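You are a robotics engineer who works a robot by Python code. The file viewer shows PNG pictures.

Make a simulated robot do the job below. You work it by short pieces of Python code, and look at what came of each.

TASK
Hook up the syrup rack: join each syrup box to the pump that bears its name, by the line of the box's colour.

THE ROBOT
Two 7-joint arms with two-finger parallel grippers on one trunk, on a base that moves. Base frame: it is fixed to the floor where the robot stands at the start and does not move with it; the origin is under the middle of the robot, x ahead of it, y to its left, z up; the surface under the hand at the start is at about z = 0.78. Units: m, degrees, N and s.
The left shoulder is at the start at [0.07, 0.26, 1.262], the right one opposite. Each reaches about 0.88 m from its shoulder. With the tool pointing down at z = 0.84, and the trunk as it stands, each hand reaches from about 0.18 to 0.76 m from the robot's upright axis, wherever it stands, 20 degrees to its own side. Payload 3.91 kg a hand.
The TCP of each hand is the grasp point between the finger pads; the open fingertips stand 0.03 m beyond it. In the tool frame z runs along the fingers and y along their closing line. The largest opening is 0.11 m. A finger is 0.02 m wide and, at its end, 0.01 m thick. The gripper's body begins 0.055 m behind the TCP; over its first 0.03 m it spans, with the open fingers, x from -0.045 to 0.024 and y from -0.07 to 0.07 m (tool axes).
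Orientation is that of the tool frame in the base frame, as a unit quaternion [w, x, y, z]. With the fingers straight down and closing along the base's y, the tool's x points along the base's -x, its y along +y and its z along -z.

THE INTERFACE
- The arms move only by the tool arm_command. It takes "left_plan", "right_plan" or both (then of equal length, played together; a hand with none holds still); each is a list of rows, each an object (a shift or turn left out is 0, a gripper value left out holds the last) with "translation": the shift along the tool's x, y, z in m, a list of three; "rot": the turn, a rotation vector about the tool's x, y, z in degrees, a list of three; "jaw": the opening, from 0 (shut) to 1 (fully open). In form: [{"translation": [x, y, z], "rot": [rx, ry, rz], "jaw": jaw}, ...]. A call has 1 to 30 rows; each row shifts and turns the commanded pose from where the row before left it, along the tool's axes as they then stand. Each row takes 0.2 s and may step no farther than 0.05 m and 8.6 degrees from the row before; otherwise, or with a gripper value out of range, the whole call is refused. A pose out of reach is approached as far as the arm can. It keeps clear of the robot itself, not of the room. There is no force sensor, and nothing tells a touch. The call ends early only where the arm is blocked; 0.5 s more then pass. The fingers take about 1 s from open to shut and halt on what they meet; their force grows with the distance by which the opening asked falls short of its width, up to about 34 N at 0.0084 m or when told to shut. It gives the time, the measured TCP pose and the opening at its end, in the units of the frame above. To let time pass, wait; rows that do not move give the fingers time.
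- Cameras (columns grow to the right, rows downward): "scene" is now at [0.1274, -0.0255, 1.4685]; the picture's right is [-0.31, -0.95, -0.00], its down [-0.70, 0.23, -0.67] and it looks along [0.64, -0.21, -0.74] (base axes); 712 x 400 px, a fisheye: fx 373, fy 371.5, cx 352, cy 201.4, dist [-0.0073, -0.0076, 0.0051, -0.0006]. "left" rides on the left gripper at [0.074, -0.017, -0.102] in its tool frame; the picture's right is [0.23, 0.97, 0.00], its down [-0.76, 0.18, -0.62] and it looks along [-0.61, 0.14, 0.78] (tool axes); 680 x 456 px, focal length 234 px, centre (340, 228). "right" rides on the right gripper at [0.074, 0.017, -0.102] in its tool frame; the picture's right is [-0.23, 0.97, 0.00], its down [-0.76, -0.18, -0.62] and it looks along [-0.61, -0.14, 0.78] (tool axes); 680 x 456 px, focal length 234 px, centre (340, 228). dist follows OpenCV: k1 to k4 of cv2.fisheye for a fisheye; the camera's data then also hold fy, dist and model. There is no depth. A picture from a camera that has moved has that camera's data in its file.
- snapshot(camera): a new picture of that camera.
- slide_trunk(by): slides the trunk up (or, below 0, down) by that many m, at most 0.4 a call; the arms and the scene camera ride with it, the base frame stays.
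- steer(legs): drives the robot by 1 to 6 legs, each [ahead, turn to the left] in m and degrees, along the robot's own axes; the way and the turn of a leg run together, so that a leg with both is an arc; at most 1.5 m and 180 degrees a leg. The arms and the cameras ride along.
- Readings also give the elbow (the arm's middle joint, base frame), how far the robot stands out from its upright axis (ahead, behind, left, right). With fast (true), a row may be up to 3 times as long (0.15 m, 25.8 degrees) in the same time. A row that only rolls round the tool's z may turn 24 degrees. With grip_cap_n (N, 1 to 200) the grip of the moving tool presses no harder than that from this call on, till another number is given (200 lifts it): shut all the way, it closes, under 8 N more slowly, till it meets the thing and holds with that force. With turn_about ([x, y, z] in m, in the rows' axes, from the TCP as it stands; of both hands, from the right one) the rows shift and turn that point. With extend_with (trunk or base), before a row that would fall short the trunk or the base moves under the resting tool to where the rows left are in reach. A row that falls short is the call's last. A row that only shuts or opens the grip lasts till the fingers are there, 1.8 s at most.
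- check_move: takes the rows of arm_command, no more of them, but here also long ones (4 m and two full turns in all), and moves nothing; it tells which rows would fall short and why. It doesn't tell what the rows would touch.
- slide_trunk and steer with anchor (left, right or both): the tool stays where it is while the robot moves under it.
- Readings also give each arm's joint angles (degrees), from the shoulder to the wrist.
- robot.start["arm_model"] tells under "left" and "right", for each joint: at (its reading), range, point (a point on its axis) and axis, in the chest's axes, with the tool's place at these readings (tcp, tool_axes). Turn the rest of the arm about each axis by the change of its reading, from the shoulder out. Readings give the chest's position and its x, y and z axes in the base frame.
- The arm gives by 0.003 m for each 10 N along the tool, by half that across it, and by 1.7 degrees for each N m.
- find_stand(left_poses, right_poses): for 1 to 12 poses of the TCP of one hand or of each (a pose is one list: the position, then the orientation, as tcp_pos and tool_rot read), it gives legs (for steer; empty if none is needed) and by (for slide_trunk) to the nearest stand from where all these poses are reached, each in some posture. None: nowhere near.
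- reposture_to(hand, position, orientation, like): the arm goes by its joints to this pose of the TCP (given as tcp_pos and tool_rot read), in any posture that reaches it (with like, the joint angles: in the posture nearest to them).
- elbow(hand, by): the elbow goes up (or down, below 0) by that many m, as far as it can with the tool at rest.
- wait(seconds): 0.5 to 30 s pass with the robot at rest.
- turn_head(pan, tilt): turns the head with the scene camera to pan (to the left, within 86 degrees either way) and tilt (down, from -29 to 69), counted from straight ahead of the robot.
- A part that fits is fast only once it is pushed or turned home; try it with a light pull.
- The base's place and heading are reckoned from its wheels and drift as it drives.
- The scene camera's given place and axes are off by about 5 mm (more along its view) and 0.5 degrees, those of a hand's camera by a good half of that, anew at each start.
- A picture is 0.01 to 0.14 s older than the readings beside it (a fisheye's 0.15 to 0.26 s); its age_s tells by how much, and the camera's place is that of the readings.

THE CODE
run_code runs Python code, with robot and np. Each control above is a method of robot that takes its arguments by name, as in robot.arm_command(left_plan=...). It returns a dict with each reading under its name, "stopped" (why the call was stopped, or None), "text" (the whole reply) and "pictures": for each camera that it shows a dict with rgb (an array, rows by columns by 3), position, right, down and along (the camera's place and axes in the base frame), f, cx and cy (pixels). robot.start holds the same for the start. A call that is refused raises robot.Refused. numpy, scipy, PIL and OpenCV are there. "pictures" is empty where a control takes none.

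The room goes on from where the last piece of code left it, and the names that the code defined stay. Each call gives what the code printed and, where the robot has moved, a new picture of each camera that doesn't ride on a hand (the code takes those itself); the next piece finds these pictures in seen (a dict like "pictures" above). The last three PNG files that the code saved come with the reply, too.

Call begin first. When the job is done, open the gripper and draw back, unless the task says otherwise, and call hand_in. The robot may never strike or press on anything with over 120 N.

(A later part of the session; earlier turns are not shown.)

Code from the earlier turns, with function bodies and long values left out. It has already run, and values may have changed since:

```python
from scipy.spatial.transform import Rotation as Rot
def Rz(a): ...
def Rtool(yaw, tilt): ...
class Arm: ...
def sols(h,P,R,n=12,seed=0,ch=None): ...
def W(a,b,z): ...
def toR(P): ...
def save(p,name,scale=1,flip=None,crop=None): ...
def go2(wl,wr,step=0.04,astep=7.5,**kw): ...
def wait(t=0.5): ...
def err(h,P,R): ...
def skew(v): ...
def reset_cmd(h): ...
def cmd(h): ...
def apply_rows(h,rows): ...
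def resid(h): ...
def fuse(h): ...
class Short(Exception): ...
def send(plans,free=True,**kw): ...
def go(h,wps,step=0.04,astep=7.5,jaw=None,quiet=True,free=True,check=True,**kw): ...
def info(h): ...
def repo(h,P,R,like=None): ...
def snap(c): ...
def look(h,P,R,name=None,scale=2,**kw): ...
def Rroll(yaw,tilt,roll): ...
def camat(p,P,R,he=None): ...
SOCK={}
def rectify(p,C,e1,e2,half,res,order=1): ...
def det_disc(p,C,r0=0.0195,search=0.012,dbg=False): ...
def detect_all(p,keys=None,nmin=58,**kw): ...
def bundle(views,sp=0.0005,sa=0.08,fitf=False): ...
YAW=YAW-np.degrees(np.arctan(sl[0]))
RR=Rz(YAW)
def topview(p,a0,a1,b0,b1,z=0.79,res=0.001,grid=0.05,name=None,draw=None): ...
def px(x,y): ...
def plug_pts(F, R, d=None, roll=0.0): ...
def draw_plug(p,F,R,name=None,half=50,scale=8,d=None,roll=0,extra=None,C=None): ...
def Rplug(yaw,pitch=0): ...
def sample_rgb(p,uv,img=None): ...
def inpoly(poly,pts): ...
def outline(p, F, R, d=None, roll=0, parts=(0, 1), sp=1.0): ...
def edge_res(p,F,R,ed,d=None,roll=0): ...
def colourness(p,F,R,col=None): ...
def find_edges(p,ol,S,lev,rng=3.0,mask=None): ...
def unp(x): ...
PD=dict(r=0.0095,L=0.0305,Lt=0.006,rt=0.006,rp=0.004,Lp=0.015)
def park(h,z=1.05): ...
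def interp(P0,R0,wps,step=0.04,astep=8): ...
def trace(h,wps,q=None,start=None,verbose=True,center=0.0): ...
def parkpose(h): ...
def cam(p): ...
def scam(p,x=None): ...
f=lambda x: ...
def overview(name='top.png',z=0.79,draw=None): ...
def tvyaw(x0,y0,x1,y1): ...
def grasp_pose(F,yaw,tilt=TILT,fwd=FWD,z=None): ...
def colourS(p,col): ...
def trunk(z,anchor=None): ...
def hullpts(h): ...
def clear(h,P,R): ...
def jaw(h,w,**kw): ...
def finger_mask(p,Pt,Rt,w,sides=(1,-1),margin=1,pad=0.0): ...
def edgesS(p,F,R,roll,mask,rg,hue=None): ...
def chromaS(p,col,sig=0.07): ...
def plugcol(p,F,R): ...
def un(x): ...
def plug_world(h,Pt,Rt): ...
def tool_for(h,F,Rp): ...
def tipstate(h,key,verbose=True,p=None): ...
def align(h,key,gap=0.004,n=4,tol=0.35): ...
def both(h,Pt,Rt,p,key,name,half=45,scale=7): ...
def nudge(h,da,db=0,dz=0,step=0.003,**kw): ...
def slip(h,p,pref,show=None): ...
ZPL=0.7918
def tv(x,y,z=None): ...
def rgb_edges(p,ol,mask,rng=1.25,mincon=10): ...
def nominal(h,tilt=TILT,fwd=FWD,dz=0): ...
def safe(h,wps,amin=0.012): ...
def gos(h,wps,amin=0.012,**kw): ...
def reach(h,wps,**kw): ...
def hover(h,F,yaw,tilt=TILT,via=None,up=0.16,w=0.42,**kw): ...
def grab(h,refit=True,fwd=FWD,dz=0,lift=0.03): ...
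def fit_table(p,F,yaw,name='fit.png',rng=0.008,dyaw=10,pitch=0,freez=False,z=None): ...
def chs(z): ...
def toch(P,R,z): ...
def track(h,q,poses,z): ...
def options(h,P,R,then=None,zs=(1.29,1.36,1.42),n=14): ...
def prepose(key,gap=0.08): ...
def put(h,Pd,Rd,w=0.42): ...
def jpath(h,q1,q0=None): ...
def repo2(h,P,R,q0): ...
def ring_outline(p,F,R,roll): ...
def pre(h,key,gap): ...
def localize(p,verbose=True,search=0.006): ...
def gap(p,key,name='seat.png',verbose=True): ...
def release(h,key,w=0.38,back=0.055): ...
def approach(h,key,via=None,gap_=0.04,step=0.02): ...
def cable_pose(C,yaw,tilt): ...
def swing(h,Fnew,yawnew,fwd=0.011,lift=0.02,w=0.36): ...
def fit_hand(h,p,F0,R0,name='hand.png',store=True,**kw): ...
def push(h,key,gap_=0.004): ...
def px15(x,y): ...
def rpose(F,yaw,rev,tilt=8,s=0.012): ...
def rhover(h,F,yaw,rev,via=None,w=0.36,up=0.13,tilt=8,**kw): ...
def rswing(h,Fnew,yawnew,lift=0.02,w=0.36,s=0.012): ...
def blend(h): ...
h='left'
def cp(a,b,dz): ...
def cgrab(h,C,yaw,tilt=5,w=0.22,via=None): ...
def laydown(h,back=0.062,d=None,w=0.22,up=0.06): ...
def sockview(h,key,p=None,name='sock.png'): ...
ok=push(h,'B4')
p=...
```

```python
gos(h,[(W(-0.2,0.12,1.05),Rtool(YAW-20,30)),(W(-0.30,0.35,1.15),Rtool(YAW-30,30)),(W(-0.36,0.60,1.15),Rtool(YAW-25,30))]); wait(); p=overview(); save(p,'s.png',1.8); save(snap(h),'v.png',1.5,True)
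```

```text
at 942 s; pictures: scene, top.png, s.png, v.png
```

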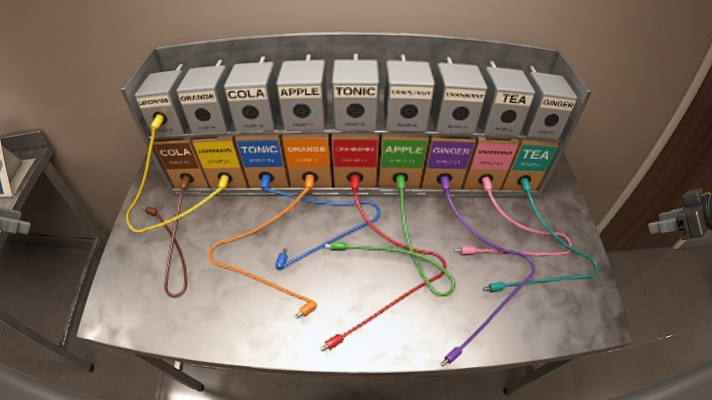

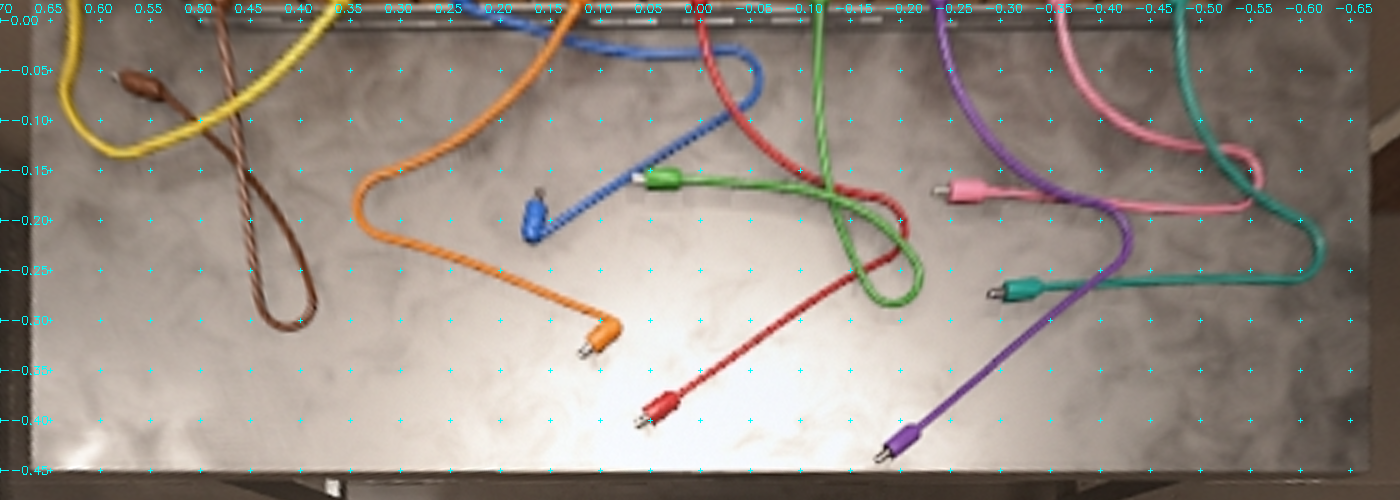

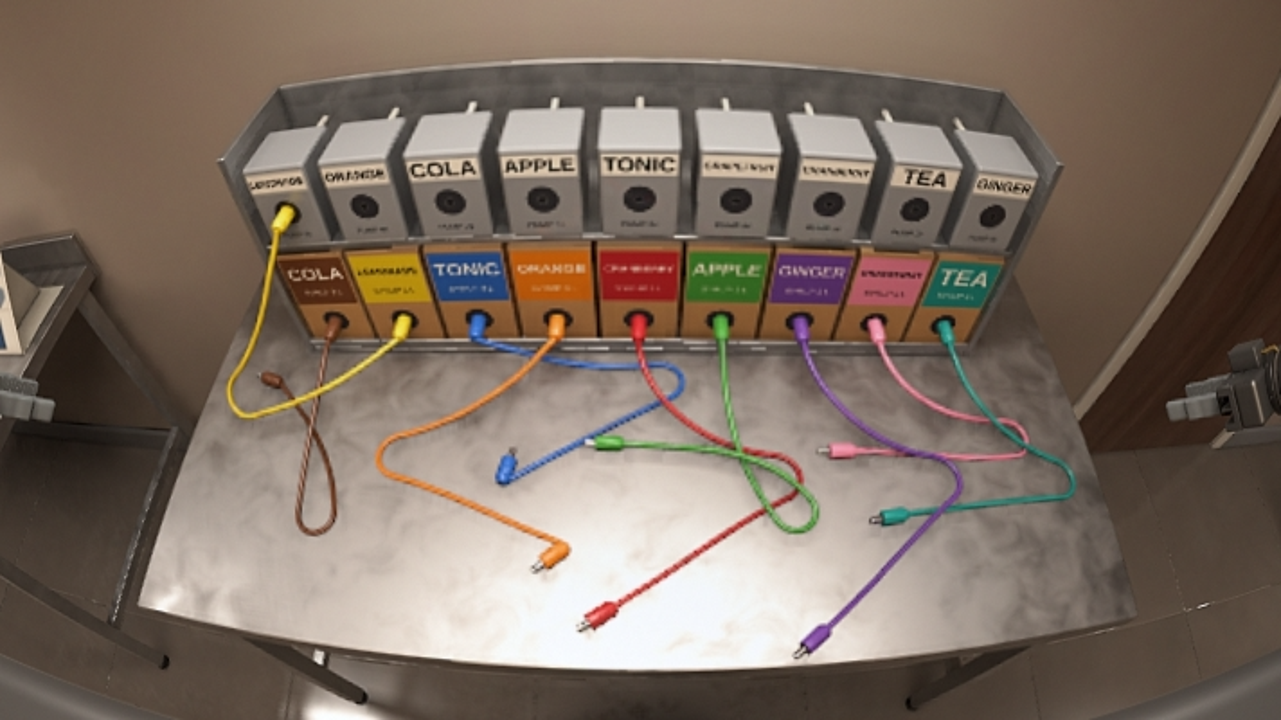

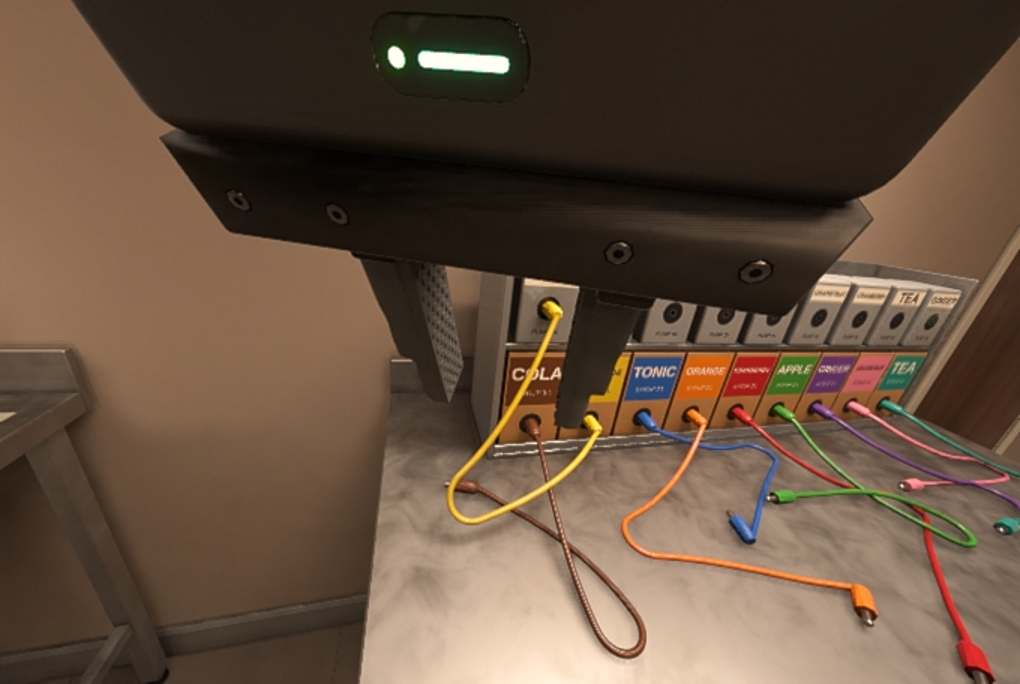

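```python
for hh,key in [('right','P4'),('left','P4'),('left','P5'),('right','P5')]:
    print(hh,key); options(hh,*prepose(key,0.08),then=[prepose(key,-0.012)],zs=(1.32,1.40),n=8)
print('green pick right'); P,R=grasp_pose(W(-0.158,0.052,ZPL),YAW+90); options('right',P,R,then=[(P+[0,0,0.1],R),(W(-0.2,0.05,1.08),Rtool(YAW+20,30)),prepose('P4',0.06),prepose('P4',-0.012)],zs=(1.32,),n=10)
for yw in (20,35,50):
    print('blue pick left',yw); P,R=grasp_pose(W(-0.17,0.19,ZPL),YAW+yw); options('left',P,R,then=[(P+[0,0,0.1],R),(W(-0.25,0.1,1.08),Rtool(YAW-10,30)),prepose('P5',0.06),prepose('P5',-0.012)],zs=(1.32,),n=10)
```

```text
right P4
1.32 [  51.  -20.  -46.   71.   15. -100.   35.] m 3 path FAIL
1.32 [  51.  -20.  -40.   71.   -7. -100.   52.] m 3 path FAIL
1.4 [ 50. -17. -42.  62. -36. -88.  82.] m 6 path FAIL
1.4 [ 47. -17. -45.  65. -11. -90.  59.] m 6 path FAIL
1.4 [ 46. -19. -49.  65.  19. -89.  33.] m 4 path FAIL
left P4
1.32 [ 95.  16. -99.  93. -75. -24. 165.] m 7 path ok margin 10 end [ 89.  10. -88.  64. -71. -25. 138.]
1.32 [  42.    2.  -34.   99.   25. -110.    9.] m 5 path ok margin 10 end [ 49.  -6. -23.  75.  22. -96.   1.]
1.4 [ 31.  -2. -22.  95.  -9. -97.  30.] m 18 path ok margin 19 end [ 44.  -4. -19.  71. -10. -85.  29.]
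1.4 [ 32.  -0. -28.  95.   9. -97.  18.] m 18 path ok margin 17 end [ 43.  -6. -20.  71.   5. -86.  15.]
1.4 [ 80.  17. -90.  88. -74. -37. 155.] m 10 path ok margin 12 end [ 75.  10. -75.  59. -67. -39. 123.]
left P5
1.32 [  45.   -9.  -39.   89.   10. -106.   29.] m 9 path ok margin 9 end [ 54. -14. -29.  64.   8. -91.  24.]
1.32 [  47.   -7.  -45.   88.   26. -107.   20.] m 8 path ok margin 8 end [ 54. -15. -30.  63.  17. -91.  16.]
1.4 [ 39.  -7. -40.  85.   6. -95.  34.] m 16 path ok margin 11 end [ 50. -12. -31.  58.  -5. -81.  37.]
1.4 [ 38.  -8. -33.  84. -21. -95.  53.] m 15 path ok margin 13 end [ 53. -10. -32.  56. -25. -80.  56.]
1.4 [ 77.   0. -84.  72. -79. -42. 154.] m 5 path ok margin 9 end [ 71.  -6. -63.  42. -61. -51. 111.]
right P5
1.32 [  45.   -8.  -39.   89.   10. -106.   31.] m 9 path ok margin 9 end [ 54. -14. -29.  65.   8. -92.  25.]
1.32 [  47.   -7.  -45.   88.   25. -107.   22.] m 8 path ok margin 9 end [ 54. -14. -31.  64.  17. -92.  17.]
1.4 [ 39.  -6. -41.  85.   8. -96.  34.] m 17 path ok margin 11 end [ 50. -12. -31.  59.  -2. -82.  36.]
1.4 [ 38.  -8. -33.  84. -20. -96.  54.] m 15 path ok margin 14 end [ 52.  -9. -32.  57. -23. -80.  57.]
1.4 [ 77.   0. -84.  72. -79. -42. 156.] m 5 path ok margin 8 end [ 71.  -6. -62.  43. -62. -52. 112.]
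green pick right
1.32 [ 62.   2. -90.  45. -49.   5.  38.] m 25 path FAIL
1.32 [ 49.  -3. -42.  36. -64. -29.   5.] m 20 path FAIL
1.32 [ 46.  -5. -29.  35. -64. -39.  -4.] m 18 path FAIL
blue pick left 20
1.32 [ 24.  20. -46.  92. -26. -80.  90.] m 35 path FAIL
1.32 [ 16.   9. -44.  90.  45. -78.  17.] m 32 path FAIL
1.32 [  79.   10. -134.   89.  -50.  -40. -169.] m 3 path FAIL
blue pick left 35
1.32 [ 26.  16. -50.  88. -13. -88.  93.] m 27 path FAIL
1.32 [ 26.  16. -52.  88.   1. -88.  82.] m 27 path FAIL
1.32 [  74.    7. -125.   81.  -64.  -38. -155.] m 17 path FAIL
1.32 [ 24.   5. -54.  79.  72. -82.  13.] m 12 path FAIL
blue pick left 50
1.32 [ 30.  11. -63.  79.  38. -94.  66.] m 21 path FAIL
1.32 [ 29.  12. -53.  82.  -2. -95.  97.] m 20 path FAIL
1.32 [  73.    3. -121.   71.  -72.  -32. -144.] m 12 path FAIL
1.32 [ 23. -17. -22.  66.  84. -55.  -9.] m 0 path FAIL
at 942 s; pictures: none, as the robot has not moved
```

```python
h='left'
rhover(h,tv(646,179),YAW+90,-180,via=[(W(-0.33,0.35,1.15),Rtool(YAW-40,25)),(W(-0.22,0.10,1.05),Rtool(YAW-80,10))],freez=True)
```

```text
left cmd [-0.158   0.046   0.8653] res [ 0.4  0.1 -0.2] [-0.1  0.   0.2] w 0.0392 J [78.1, 1.6, -114.3, 59.1, -55.9, 5.9, 60.4]
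plug [-0.1575  0.0532  0.7912] yaw 86.8 pitch -0.2 roll -3 moved [ 1.5 -0.8 -0.6] res 0.17 n 105
at 947 s; pictures: scene, v.png, fit.png
```

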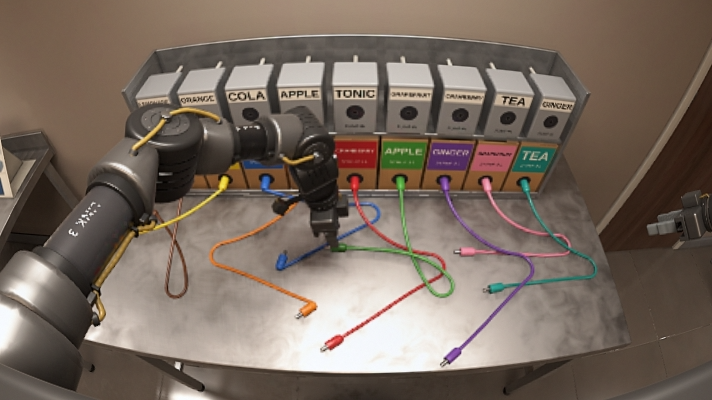

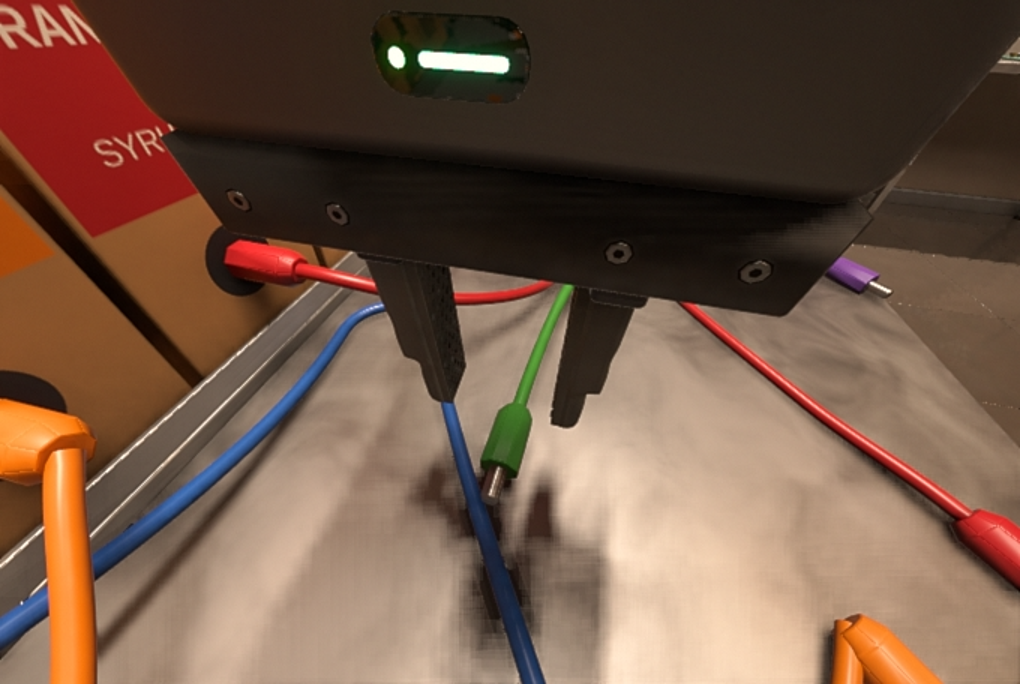

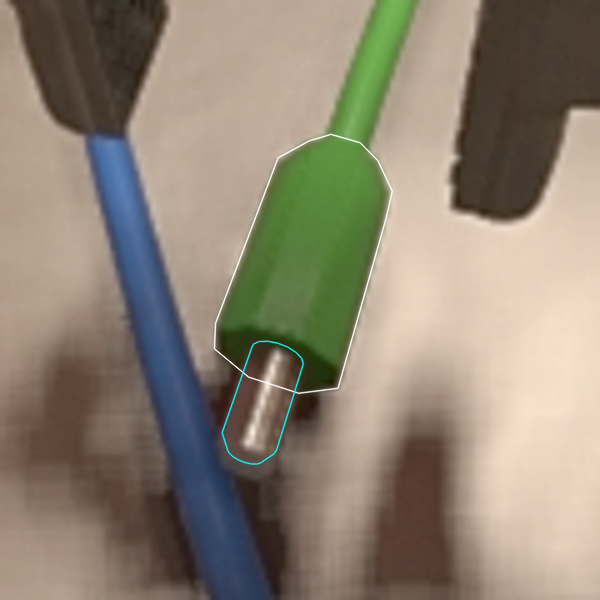

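```python
P,R=cmd(h)
Pc,Rc=cgrab(h,W(-0.162,-0.018,0.79),YAW-93)
```

```text
left cmd [-0.1622 -0.0158  0.8445] res [-0.3  0.1  0.4] [-0.  -0.1 -0.1] w 0.0241 J [74.5, -12.2, -118.3, 41.6, -57.7, 10.3, 56.3]
at 949 s; pictures: scene, v.png, tl.png
```

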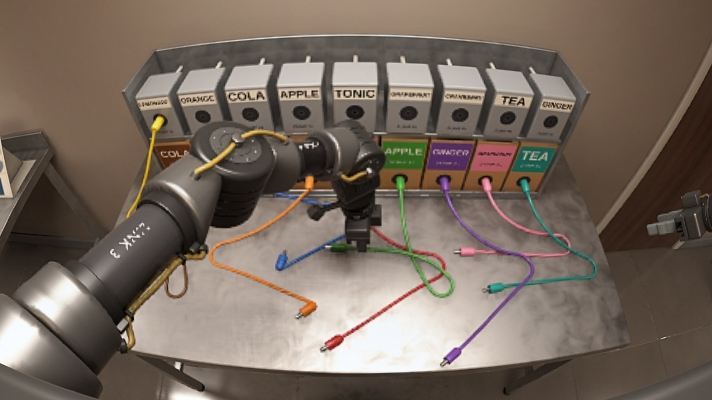

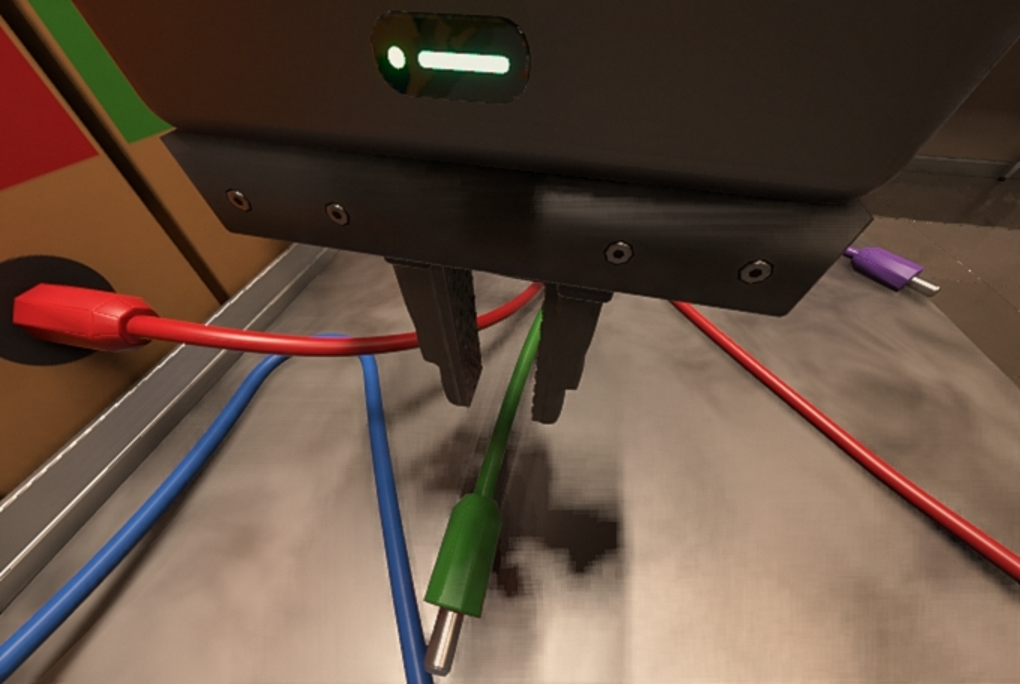

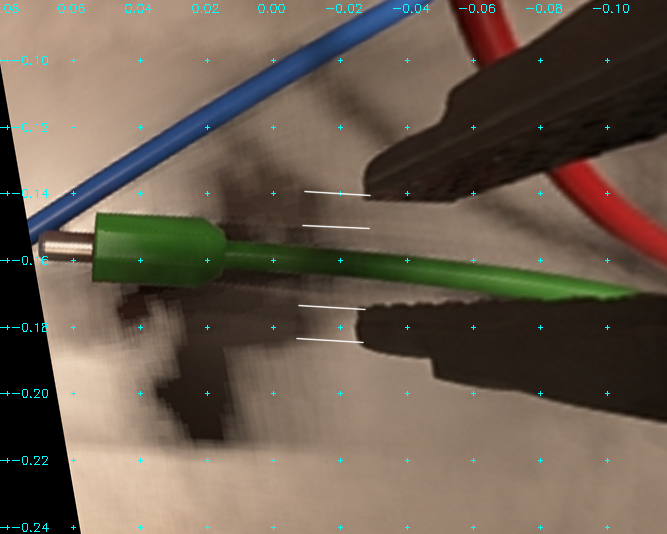

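```python
gos(h,[(Pc,Rc)],step=0.008); wait(); print('width',jaw(h,0))
gos(h,[(Pc+[0,0,0.03],Rc),(Pc+RR@[-0.02,0.02,0.065],Rc)],step=0.012); wait(1)
save(snap(h),'v0.png',1.5,True)
laydown(h,back=0.062,d=RR[:,0]); p=snap(h); save(p,'v.png',1.5,True)
topview(cam(p),-0.32,-0.10,-0.12,0.14,res=0.0003,grid=0.02,name='tl.png',z=0.792);
```

```text
width 0.0064
at 961 s; pictures: scene, v0.png, v.png, tl.png
```

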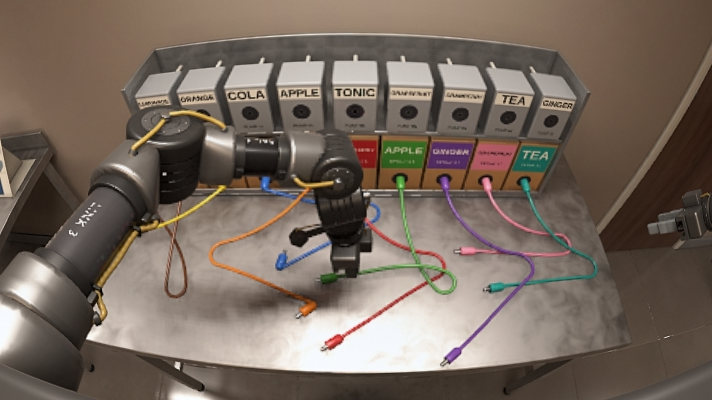

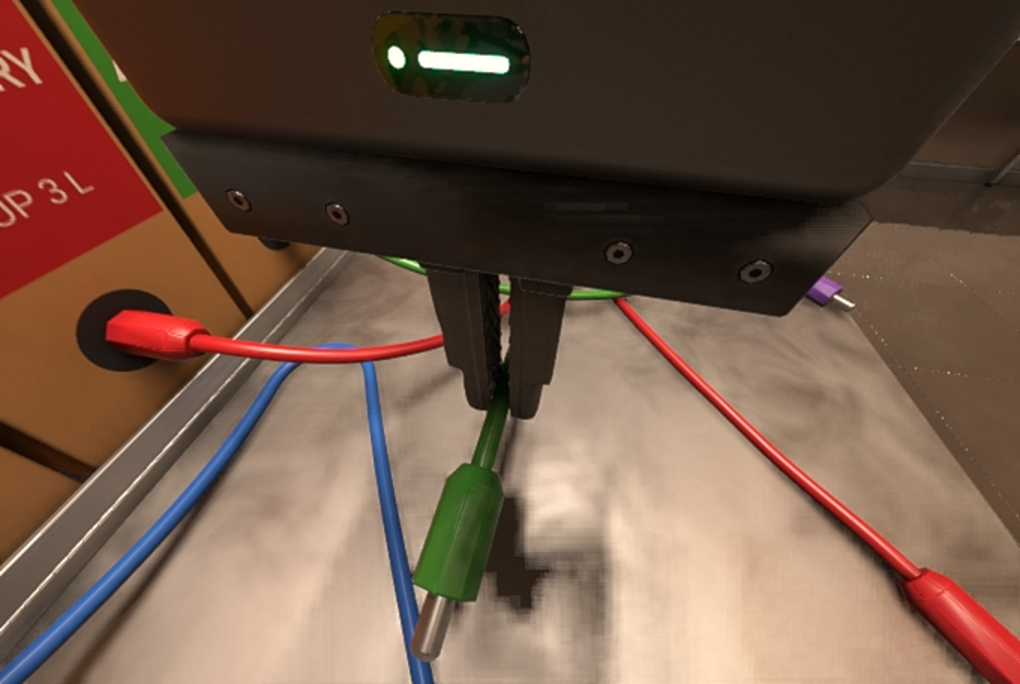

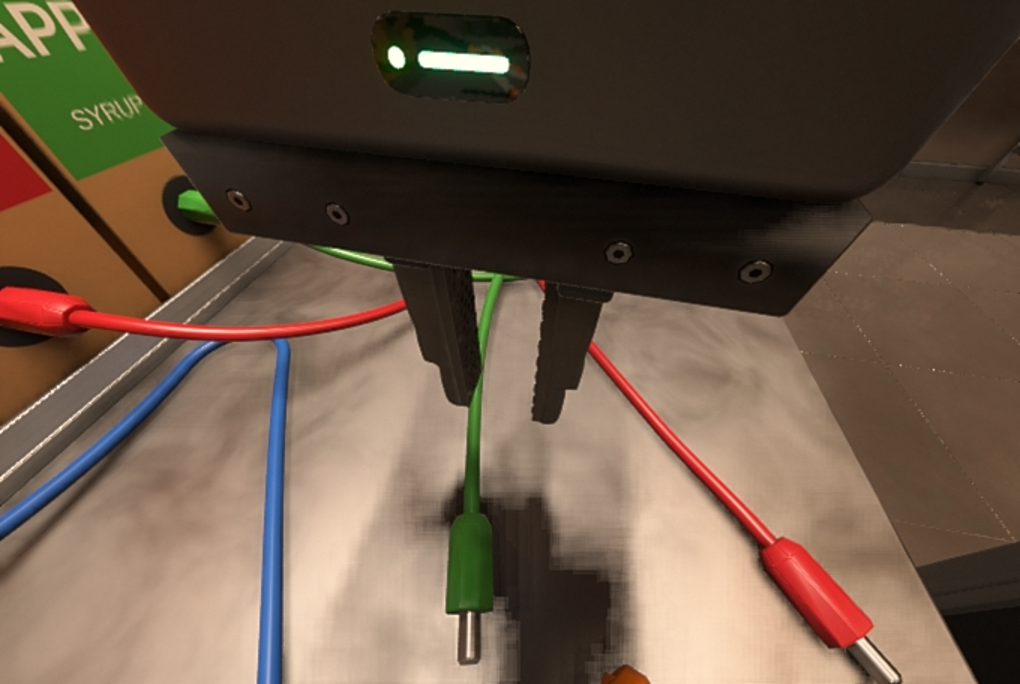

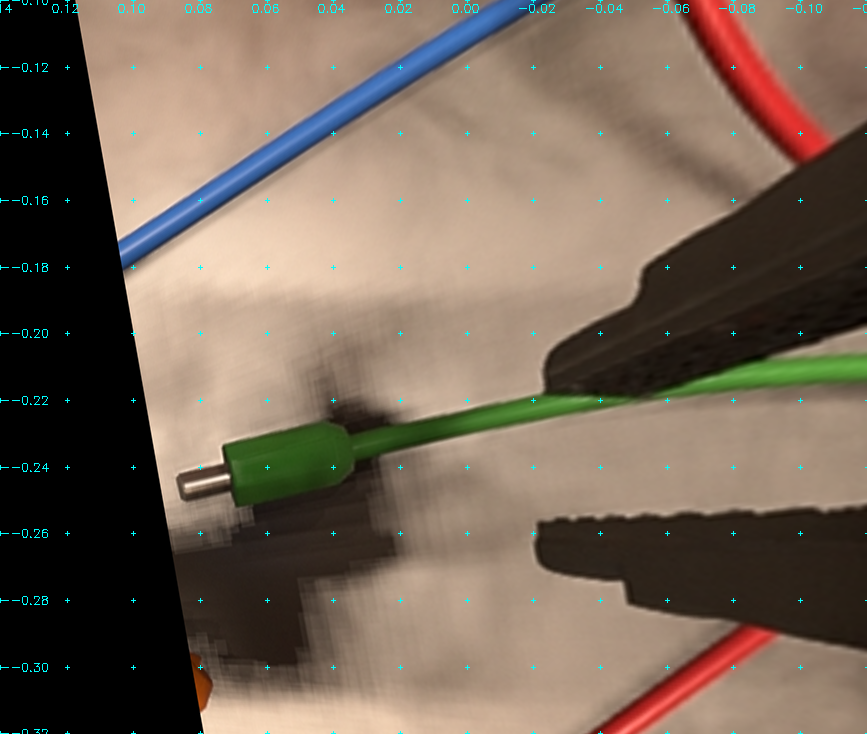

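```python
Fg=W(-0.242,0.071,ZPL)
for tl in (30,20):
  P,R=grasp_pose(Fg,YAW+102,tl); print('tilt',tl)
  options('left',P,R,then=[(P+[0,0,0.06],R),(W(-0.22,0.07,0.95),Rtool(YAW+50,tl)),(W(-0.14,0.11,1.06),Rtool(YAW+5,tl)),(prepose('P4',0.06)[0],Rtool(YAW,tl)),(prepose('P4',-0.012)[0],Rtool(YAW,tl))],zs=(1.32,1.37,1.42),n=14)
```

```text
tilt 30
1.32 [  37.  -14.  -61.   48.   39. -111.  113.] m 4 path FAIL
1.37 [ 36. -19. -52.  32.  31. -96. 118.] m 4 path FAIL
tilt 20
1.32 [  33.   -9.  -55.   60.   38. -109.  112.] m 6 path FAIL
1.32 [  69.  -18. -118.   38.  -80.   -3. -107.] m 4 path FAIL
1.37 [ 31. -15. -49.  46.  40. -96. 107.] m 8 path ok margin 2 end [ 50.  -9. -17.  65.  12. -96.   6.]
1.37 [  50.  -15.  -53.   21.  -69.  -70. -151.] m 8 path FAIL
1.42 [ 33. -18. -41.  31.  23. -83. 120.] m 5 path ok margin 7 end [ 47.  -9. -16.  61.   5. -89.  12.]
at 961 s; pictures: none, as the robot has not moved
```

```python
rhover(h,Fg,YAW+102,-180,up=0)
rswing(h,W(-0.19,0.045,ZPL),YAW-2); wait()
p=snap(h); save(p,'v.png',1.5,True)
topview(cam(p),-0.34,-0.10,-0.14,0.16,res=0.0003,grid=0.02,name='tl.png',z=0.792);
```

```text
left cmd [-0.2403  0.0627  0.865 ] res [ 0.2 -0.4  0.1] [-0.2 -0.1  0.1] w 0.0394 J [75.1, 12.0, -107.8, 85.9, -59.7, -12.2, 83.2]
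plug [-0.2427  0.0717  0.7918] yaw 102.8 pitch 0.1 roll 2 moved [-0.7  0.7 -0. ] res 0.18 n 103
width 0.0181
at 973 s; pictures: scene, fit.png, v.png, tl.png
```

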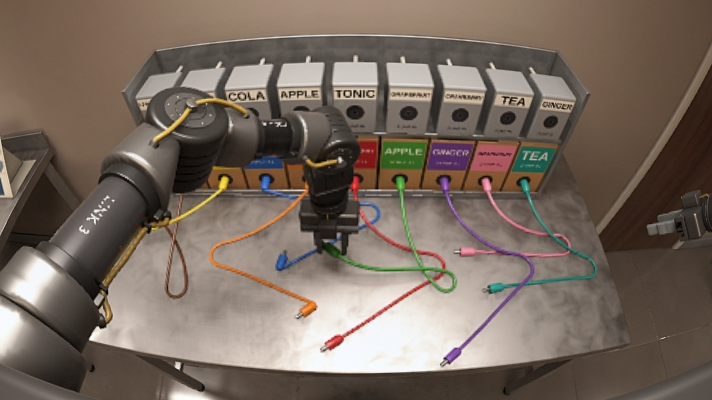

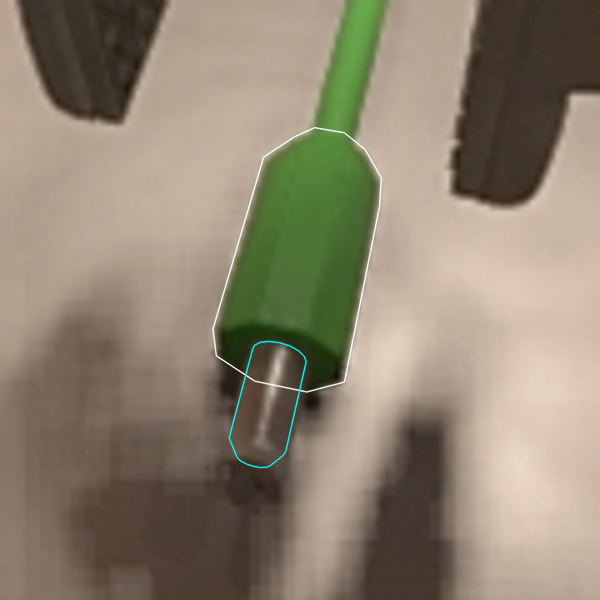

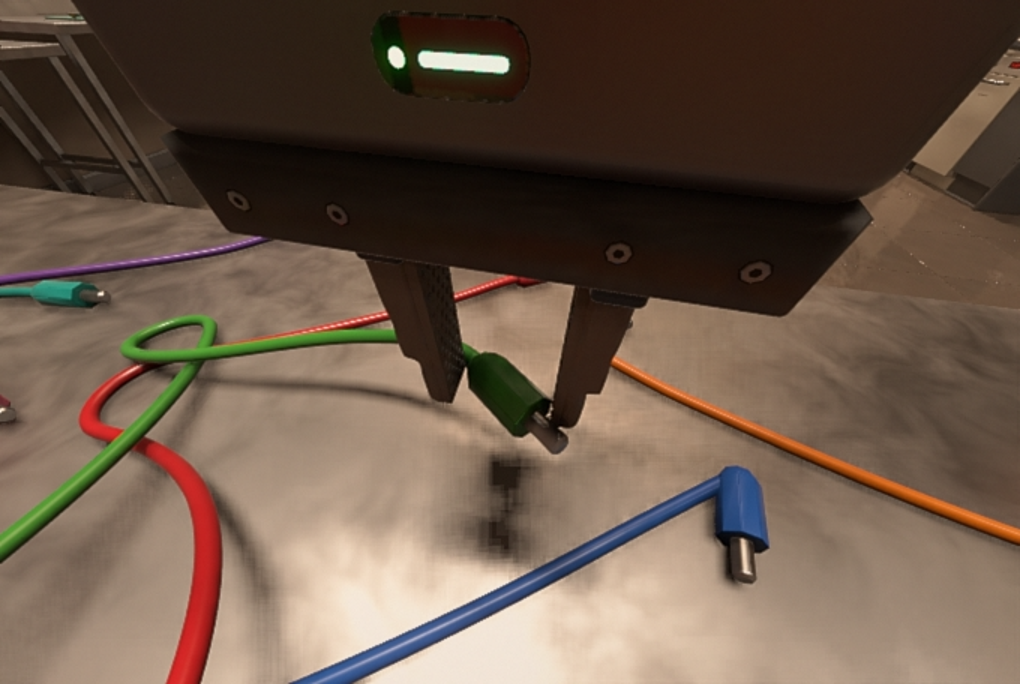

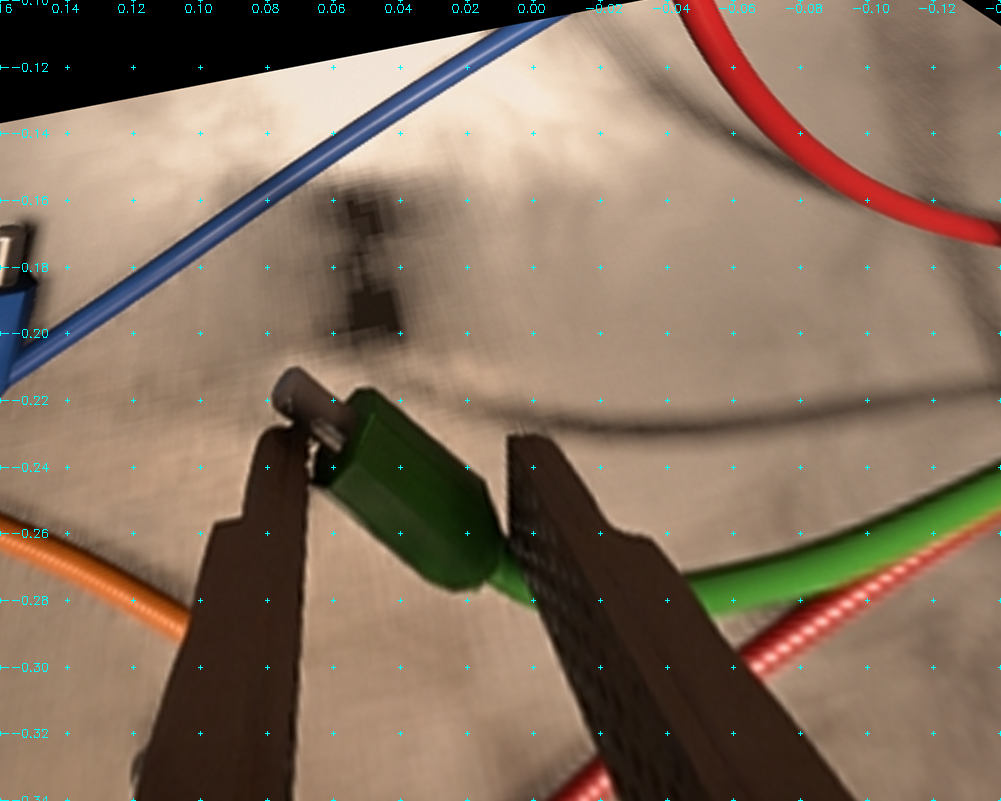

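```python
P,R=cmd(h)
gos(h,[(P-[0,0,0.058],R)],step=0.012); wait(); jaw(h,0.65); wait()
gos(h,[(P+[0,0,0.01],R)],step=0.015); wait()
p=snap(h); save(p,'v.png',1.5,True)
topview(cam(p),-0.34,-0.10,-0.14,0.16,res=0.0003,grid=0.02,name='tl.png',z=0.792);
```

```text
at 978 s; pictures: scene, v.png, tl.png
```

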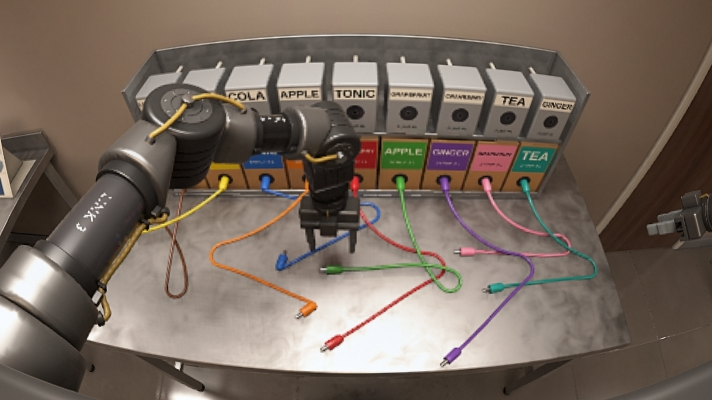

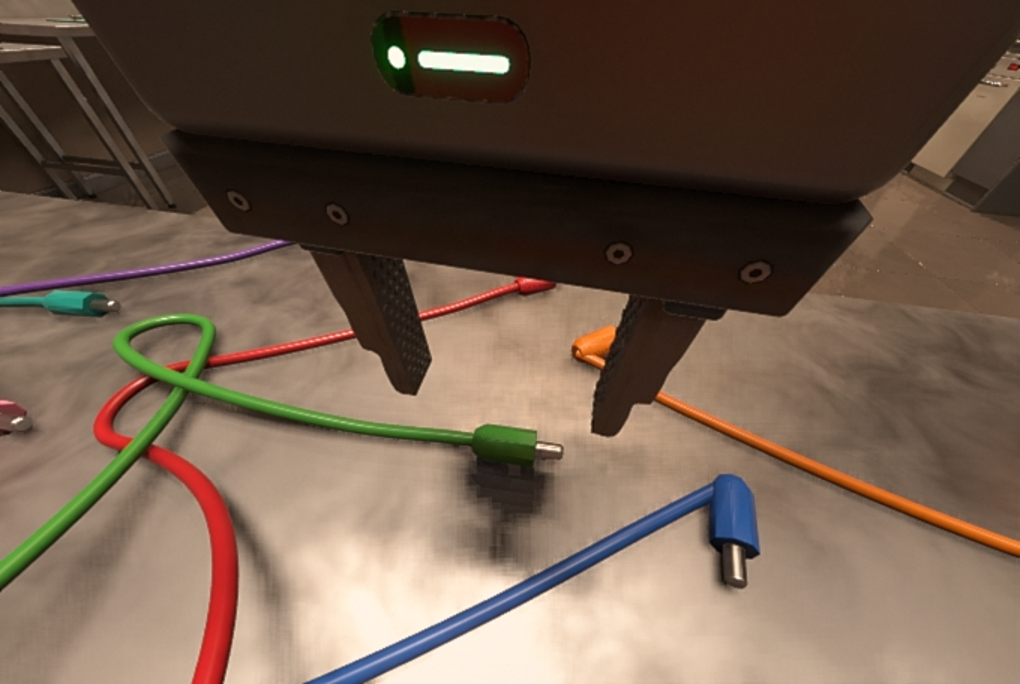

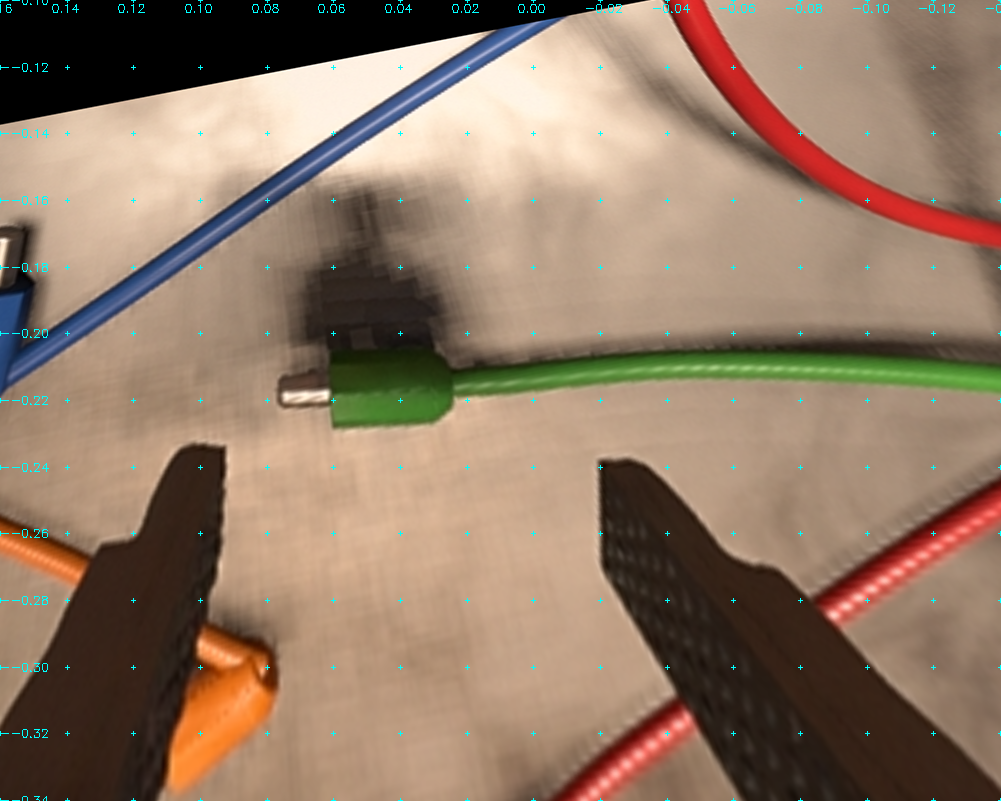

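```python
ROLL={'left':0,'right':0}
def Rsock(roll): return RR@Rot.from_euler('x',roll,degrees=True).as_matrix()
def pre(h,key,gap): return tool_for(h,SOCK[key]-(PD['Lp']+gap)*RR[:,0],Rsock(ROLL[h]))
def rprepose(key,gap,roll):
    P,R=prepose(key,gap); Q=Rsock(roll)@RR.T; return SOCK[key]+Q@(P-SOCK[key]),Q@R
def align(h,key,gap=0.004,n=4,tol=0.35):
    P,R=pre(h,key,gap)
    go(h,[(P,R)],step=0.015); wait()
    for i in range(n):
        tip,p,Pt,Rt,det=tipstate(h,key)
        if np.hypot(tip[1],tip[2])<tol or i==n-1: break
        P,R=cmd(h); go(h,[(P-RR@(tip+[gap*1000,0,0])*1e-3*0.75,R)],free=False); wait()
    return tip,p,Pt,Rt
P,R=grasp_pose(W(-0.217,0.061,ZPL),YAW+92)
for roll in (25,40):
    print('roll',roll)
    Q=Rsock(roll)@RR.T
    options('right',P,R,then=[(P+[0,0,0.1],R),(W(-0.18,0.05,1.05),Q@Rtool(YAW+35,30)),rprepose('P4',0.06,roll),rprepose('P4',-0.012,roll)],zs=(1.32,1.38),n=8)
```

```text
roll 25
1.32 [ 59.   8. -90.  64. -49.  -5.  45.] m 31 path ok margin 13 end [ 70. -10. -46.  46. -56. -46. 112.]
1.32 [ 38.  -1. -34.  56. -71. -42.  10.] m 13 path ok margin 11 end [ 70. -10. -46.  46. -56. -46. 112.]
1.38 [ 50.   2. -78.  47. -50.  -7.  26.] m 25 path ok margin 13 end [ 63. -10. -45.  44. -45. -47. 100.]
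1.38 [ 36.  -4. -30.  42. -58. -41.  -9.] m 19 path ok margin 13 end [ 63. -10. -44.  44. -45. -47. 100.]
roll 40
1.32 [ 59.   8. -90.  64. -49.  -5.  45.] m 31 path ok margin 18 end [ 63.  -5. -40.  55. -51. -39. 111.]
1.32 [ 38.  -1. -34.  56. -71. -42.  10.] m 13 path ok margin 11 end [ 63.  -5. -40.  55. -51. -39. 111.]
1.38 [ 50.   2. -78.  47. -50.  -7.  26.] m 25 path ok margin 18 end [ 58.  -5. -42.  51. -43. -35. 103.]
1.38 [ 36.  -4. -30.  42. -58. -41.  -9.] m 19 path ok margin 13 end [ 58.  -5. -42.  51. -43. -35. 103.]
at 978 s; pictures: none, as the robot has not moved
```

```python
h='left'
Pc,Rc=cgrab(h,W(-0.193,0.125,0.79),YAW-57,via=[(W(-0.22,0.08,0.93),Rtool(YAW-170,8)),(W(-0.21,0.11,0.93),Rtool(YAW-100,8))])
```

```text
left cmd [-0.1942  0.127   0.8442] res [-0.3  1.5 -1.1] [ 0.  -0.  -0.1] w 0.0248 J [68.7, 16.3, -97.1, 73.7, -66.3, -15.7, 86.8]
at 983 s; pictures: scene, v.png, tl.png
```

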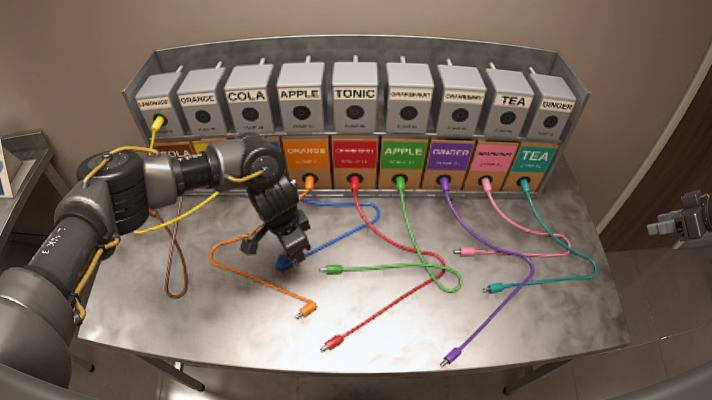

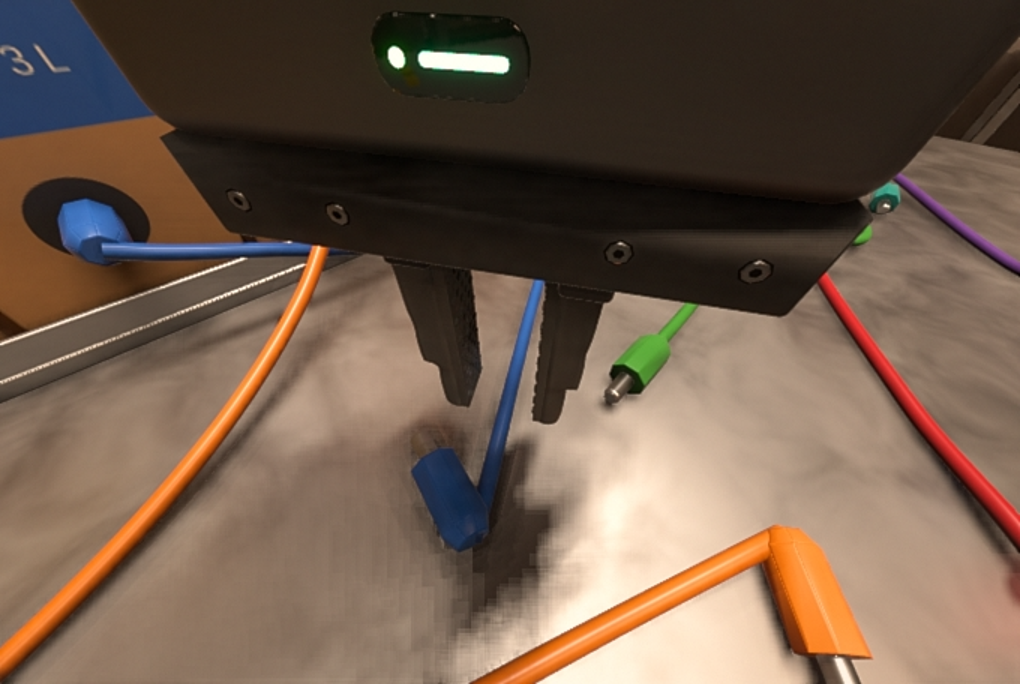

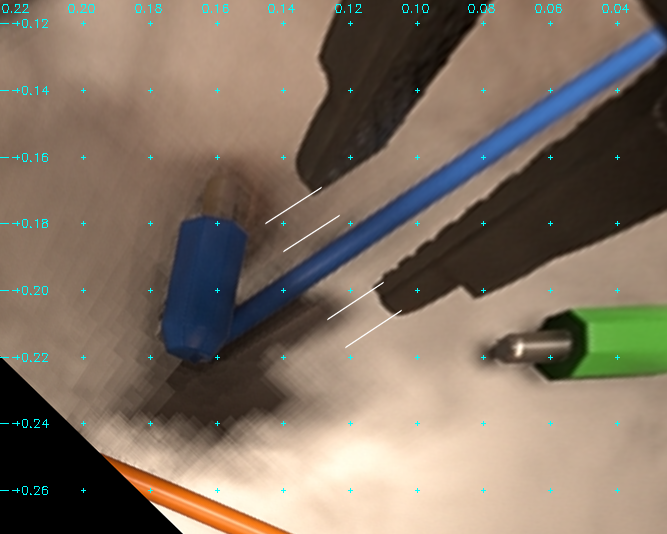

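```python
gos(h,[(Pc,Rc)],step=0.008); wait(); print('width',jaw(h,0))
gos(h,[(Pc+[0,0,0.03],Rc),(Pc+RR@[0.02,0.03,0.065],Rtool(YAW-68,5))],step=0.012); wait(1)
save(snap(h),'v.png',1.5,True); p=overview()
```

```text
width 0.0063
at 989 s; pictures: scene, v.png, top.png
```

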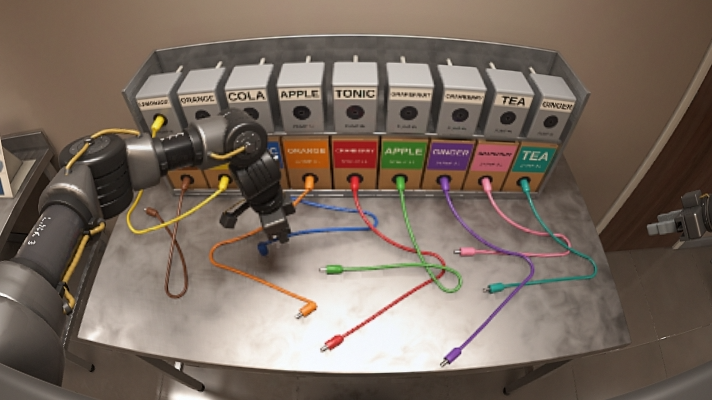

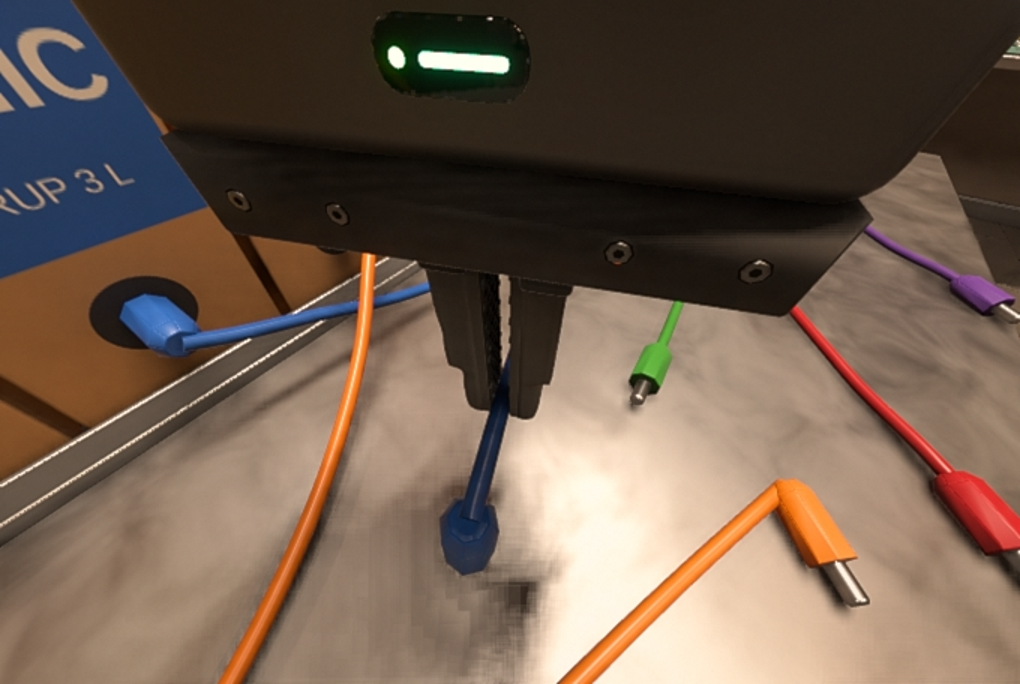

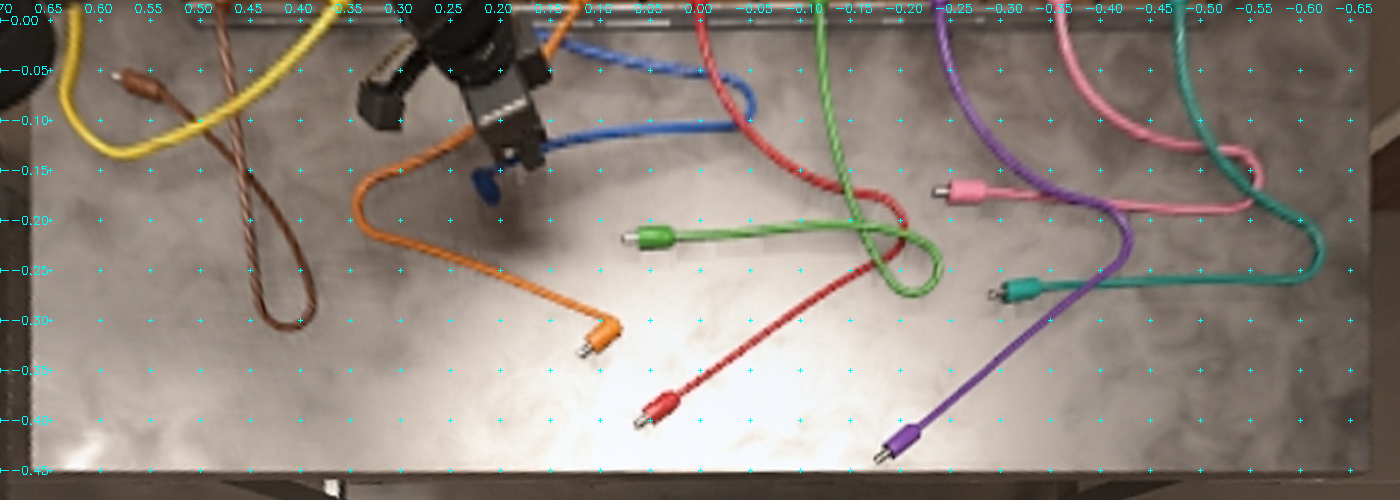

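```python
P,R=cmd(h); gos(h,[(P+RR@[0.03,0.018,0],Rtool(YAW-72,5))],step=0.012); wait(1)
laydown(h,back=0.056,d=Rz(YAW+22)[:,0]); p=snap(h); save(p,'v.png',1.5,True)
topview(cam(p),-0.30,-0.08,0.02,0.30,res=0.0003,grid=0.02,name='tl.png',z=0.792);
```

```text
at 1001 s; pictures: scene, v.png, tl.png
```

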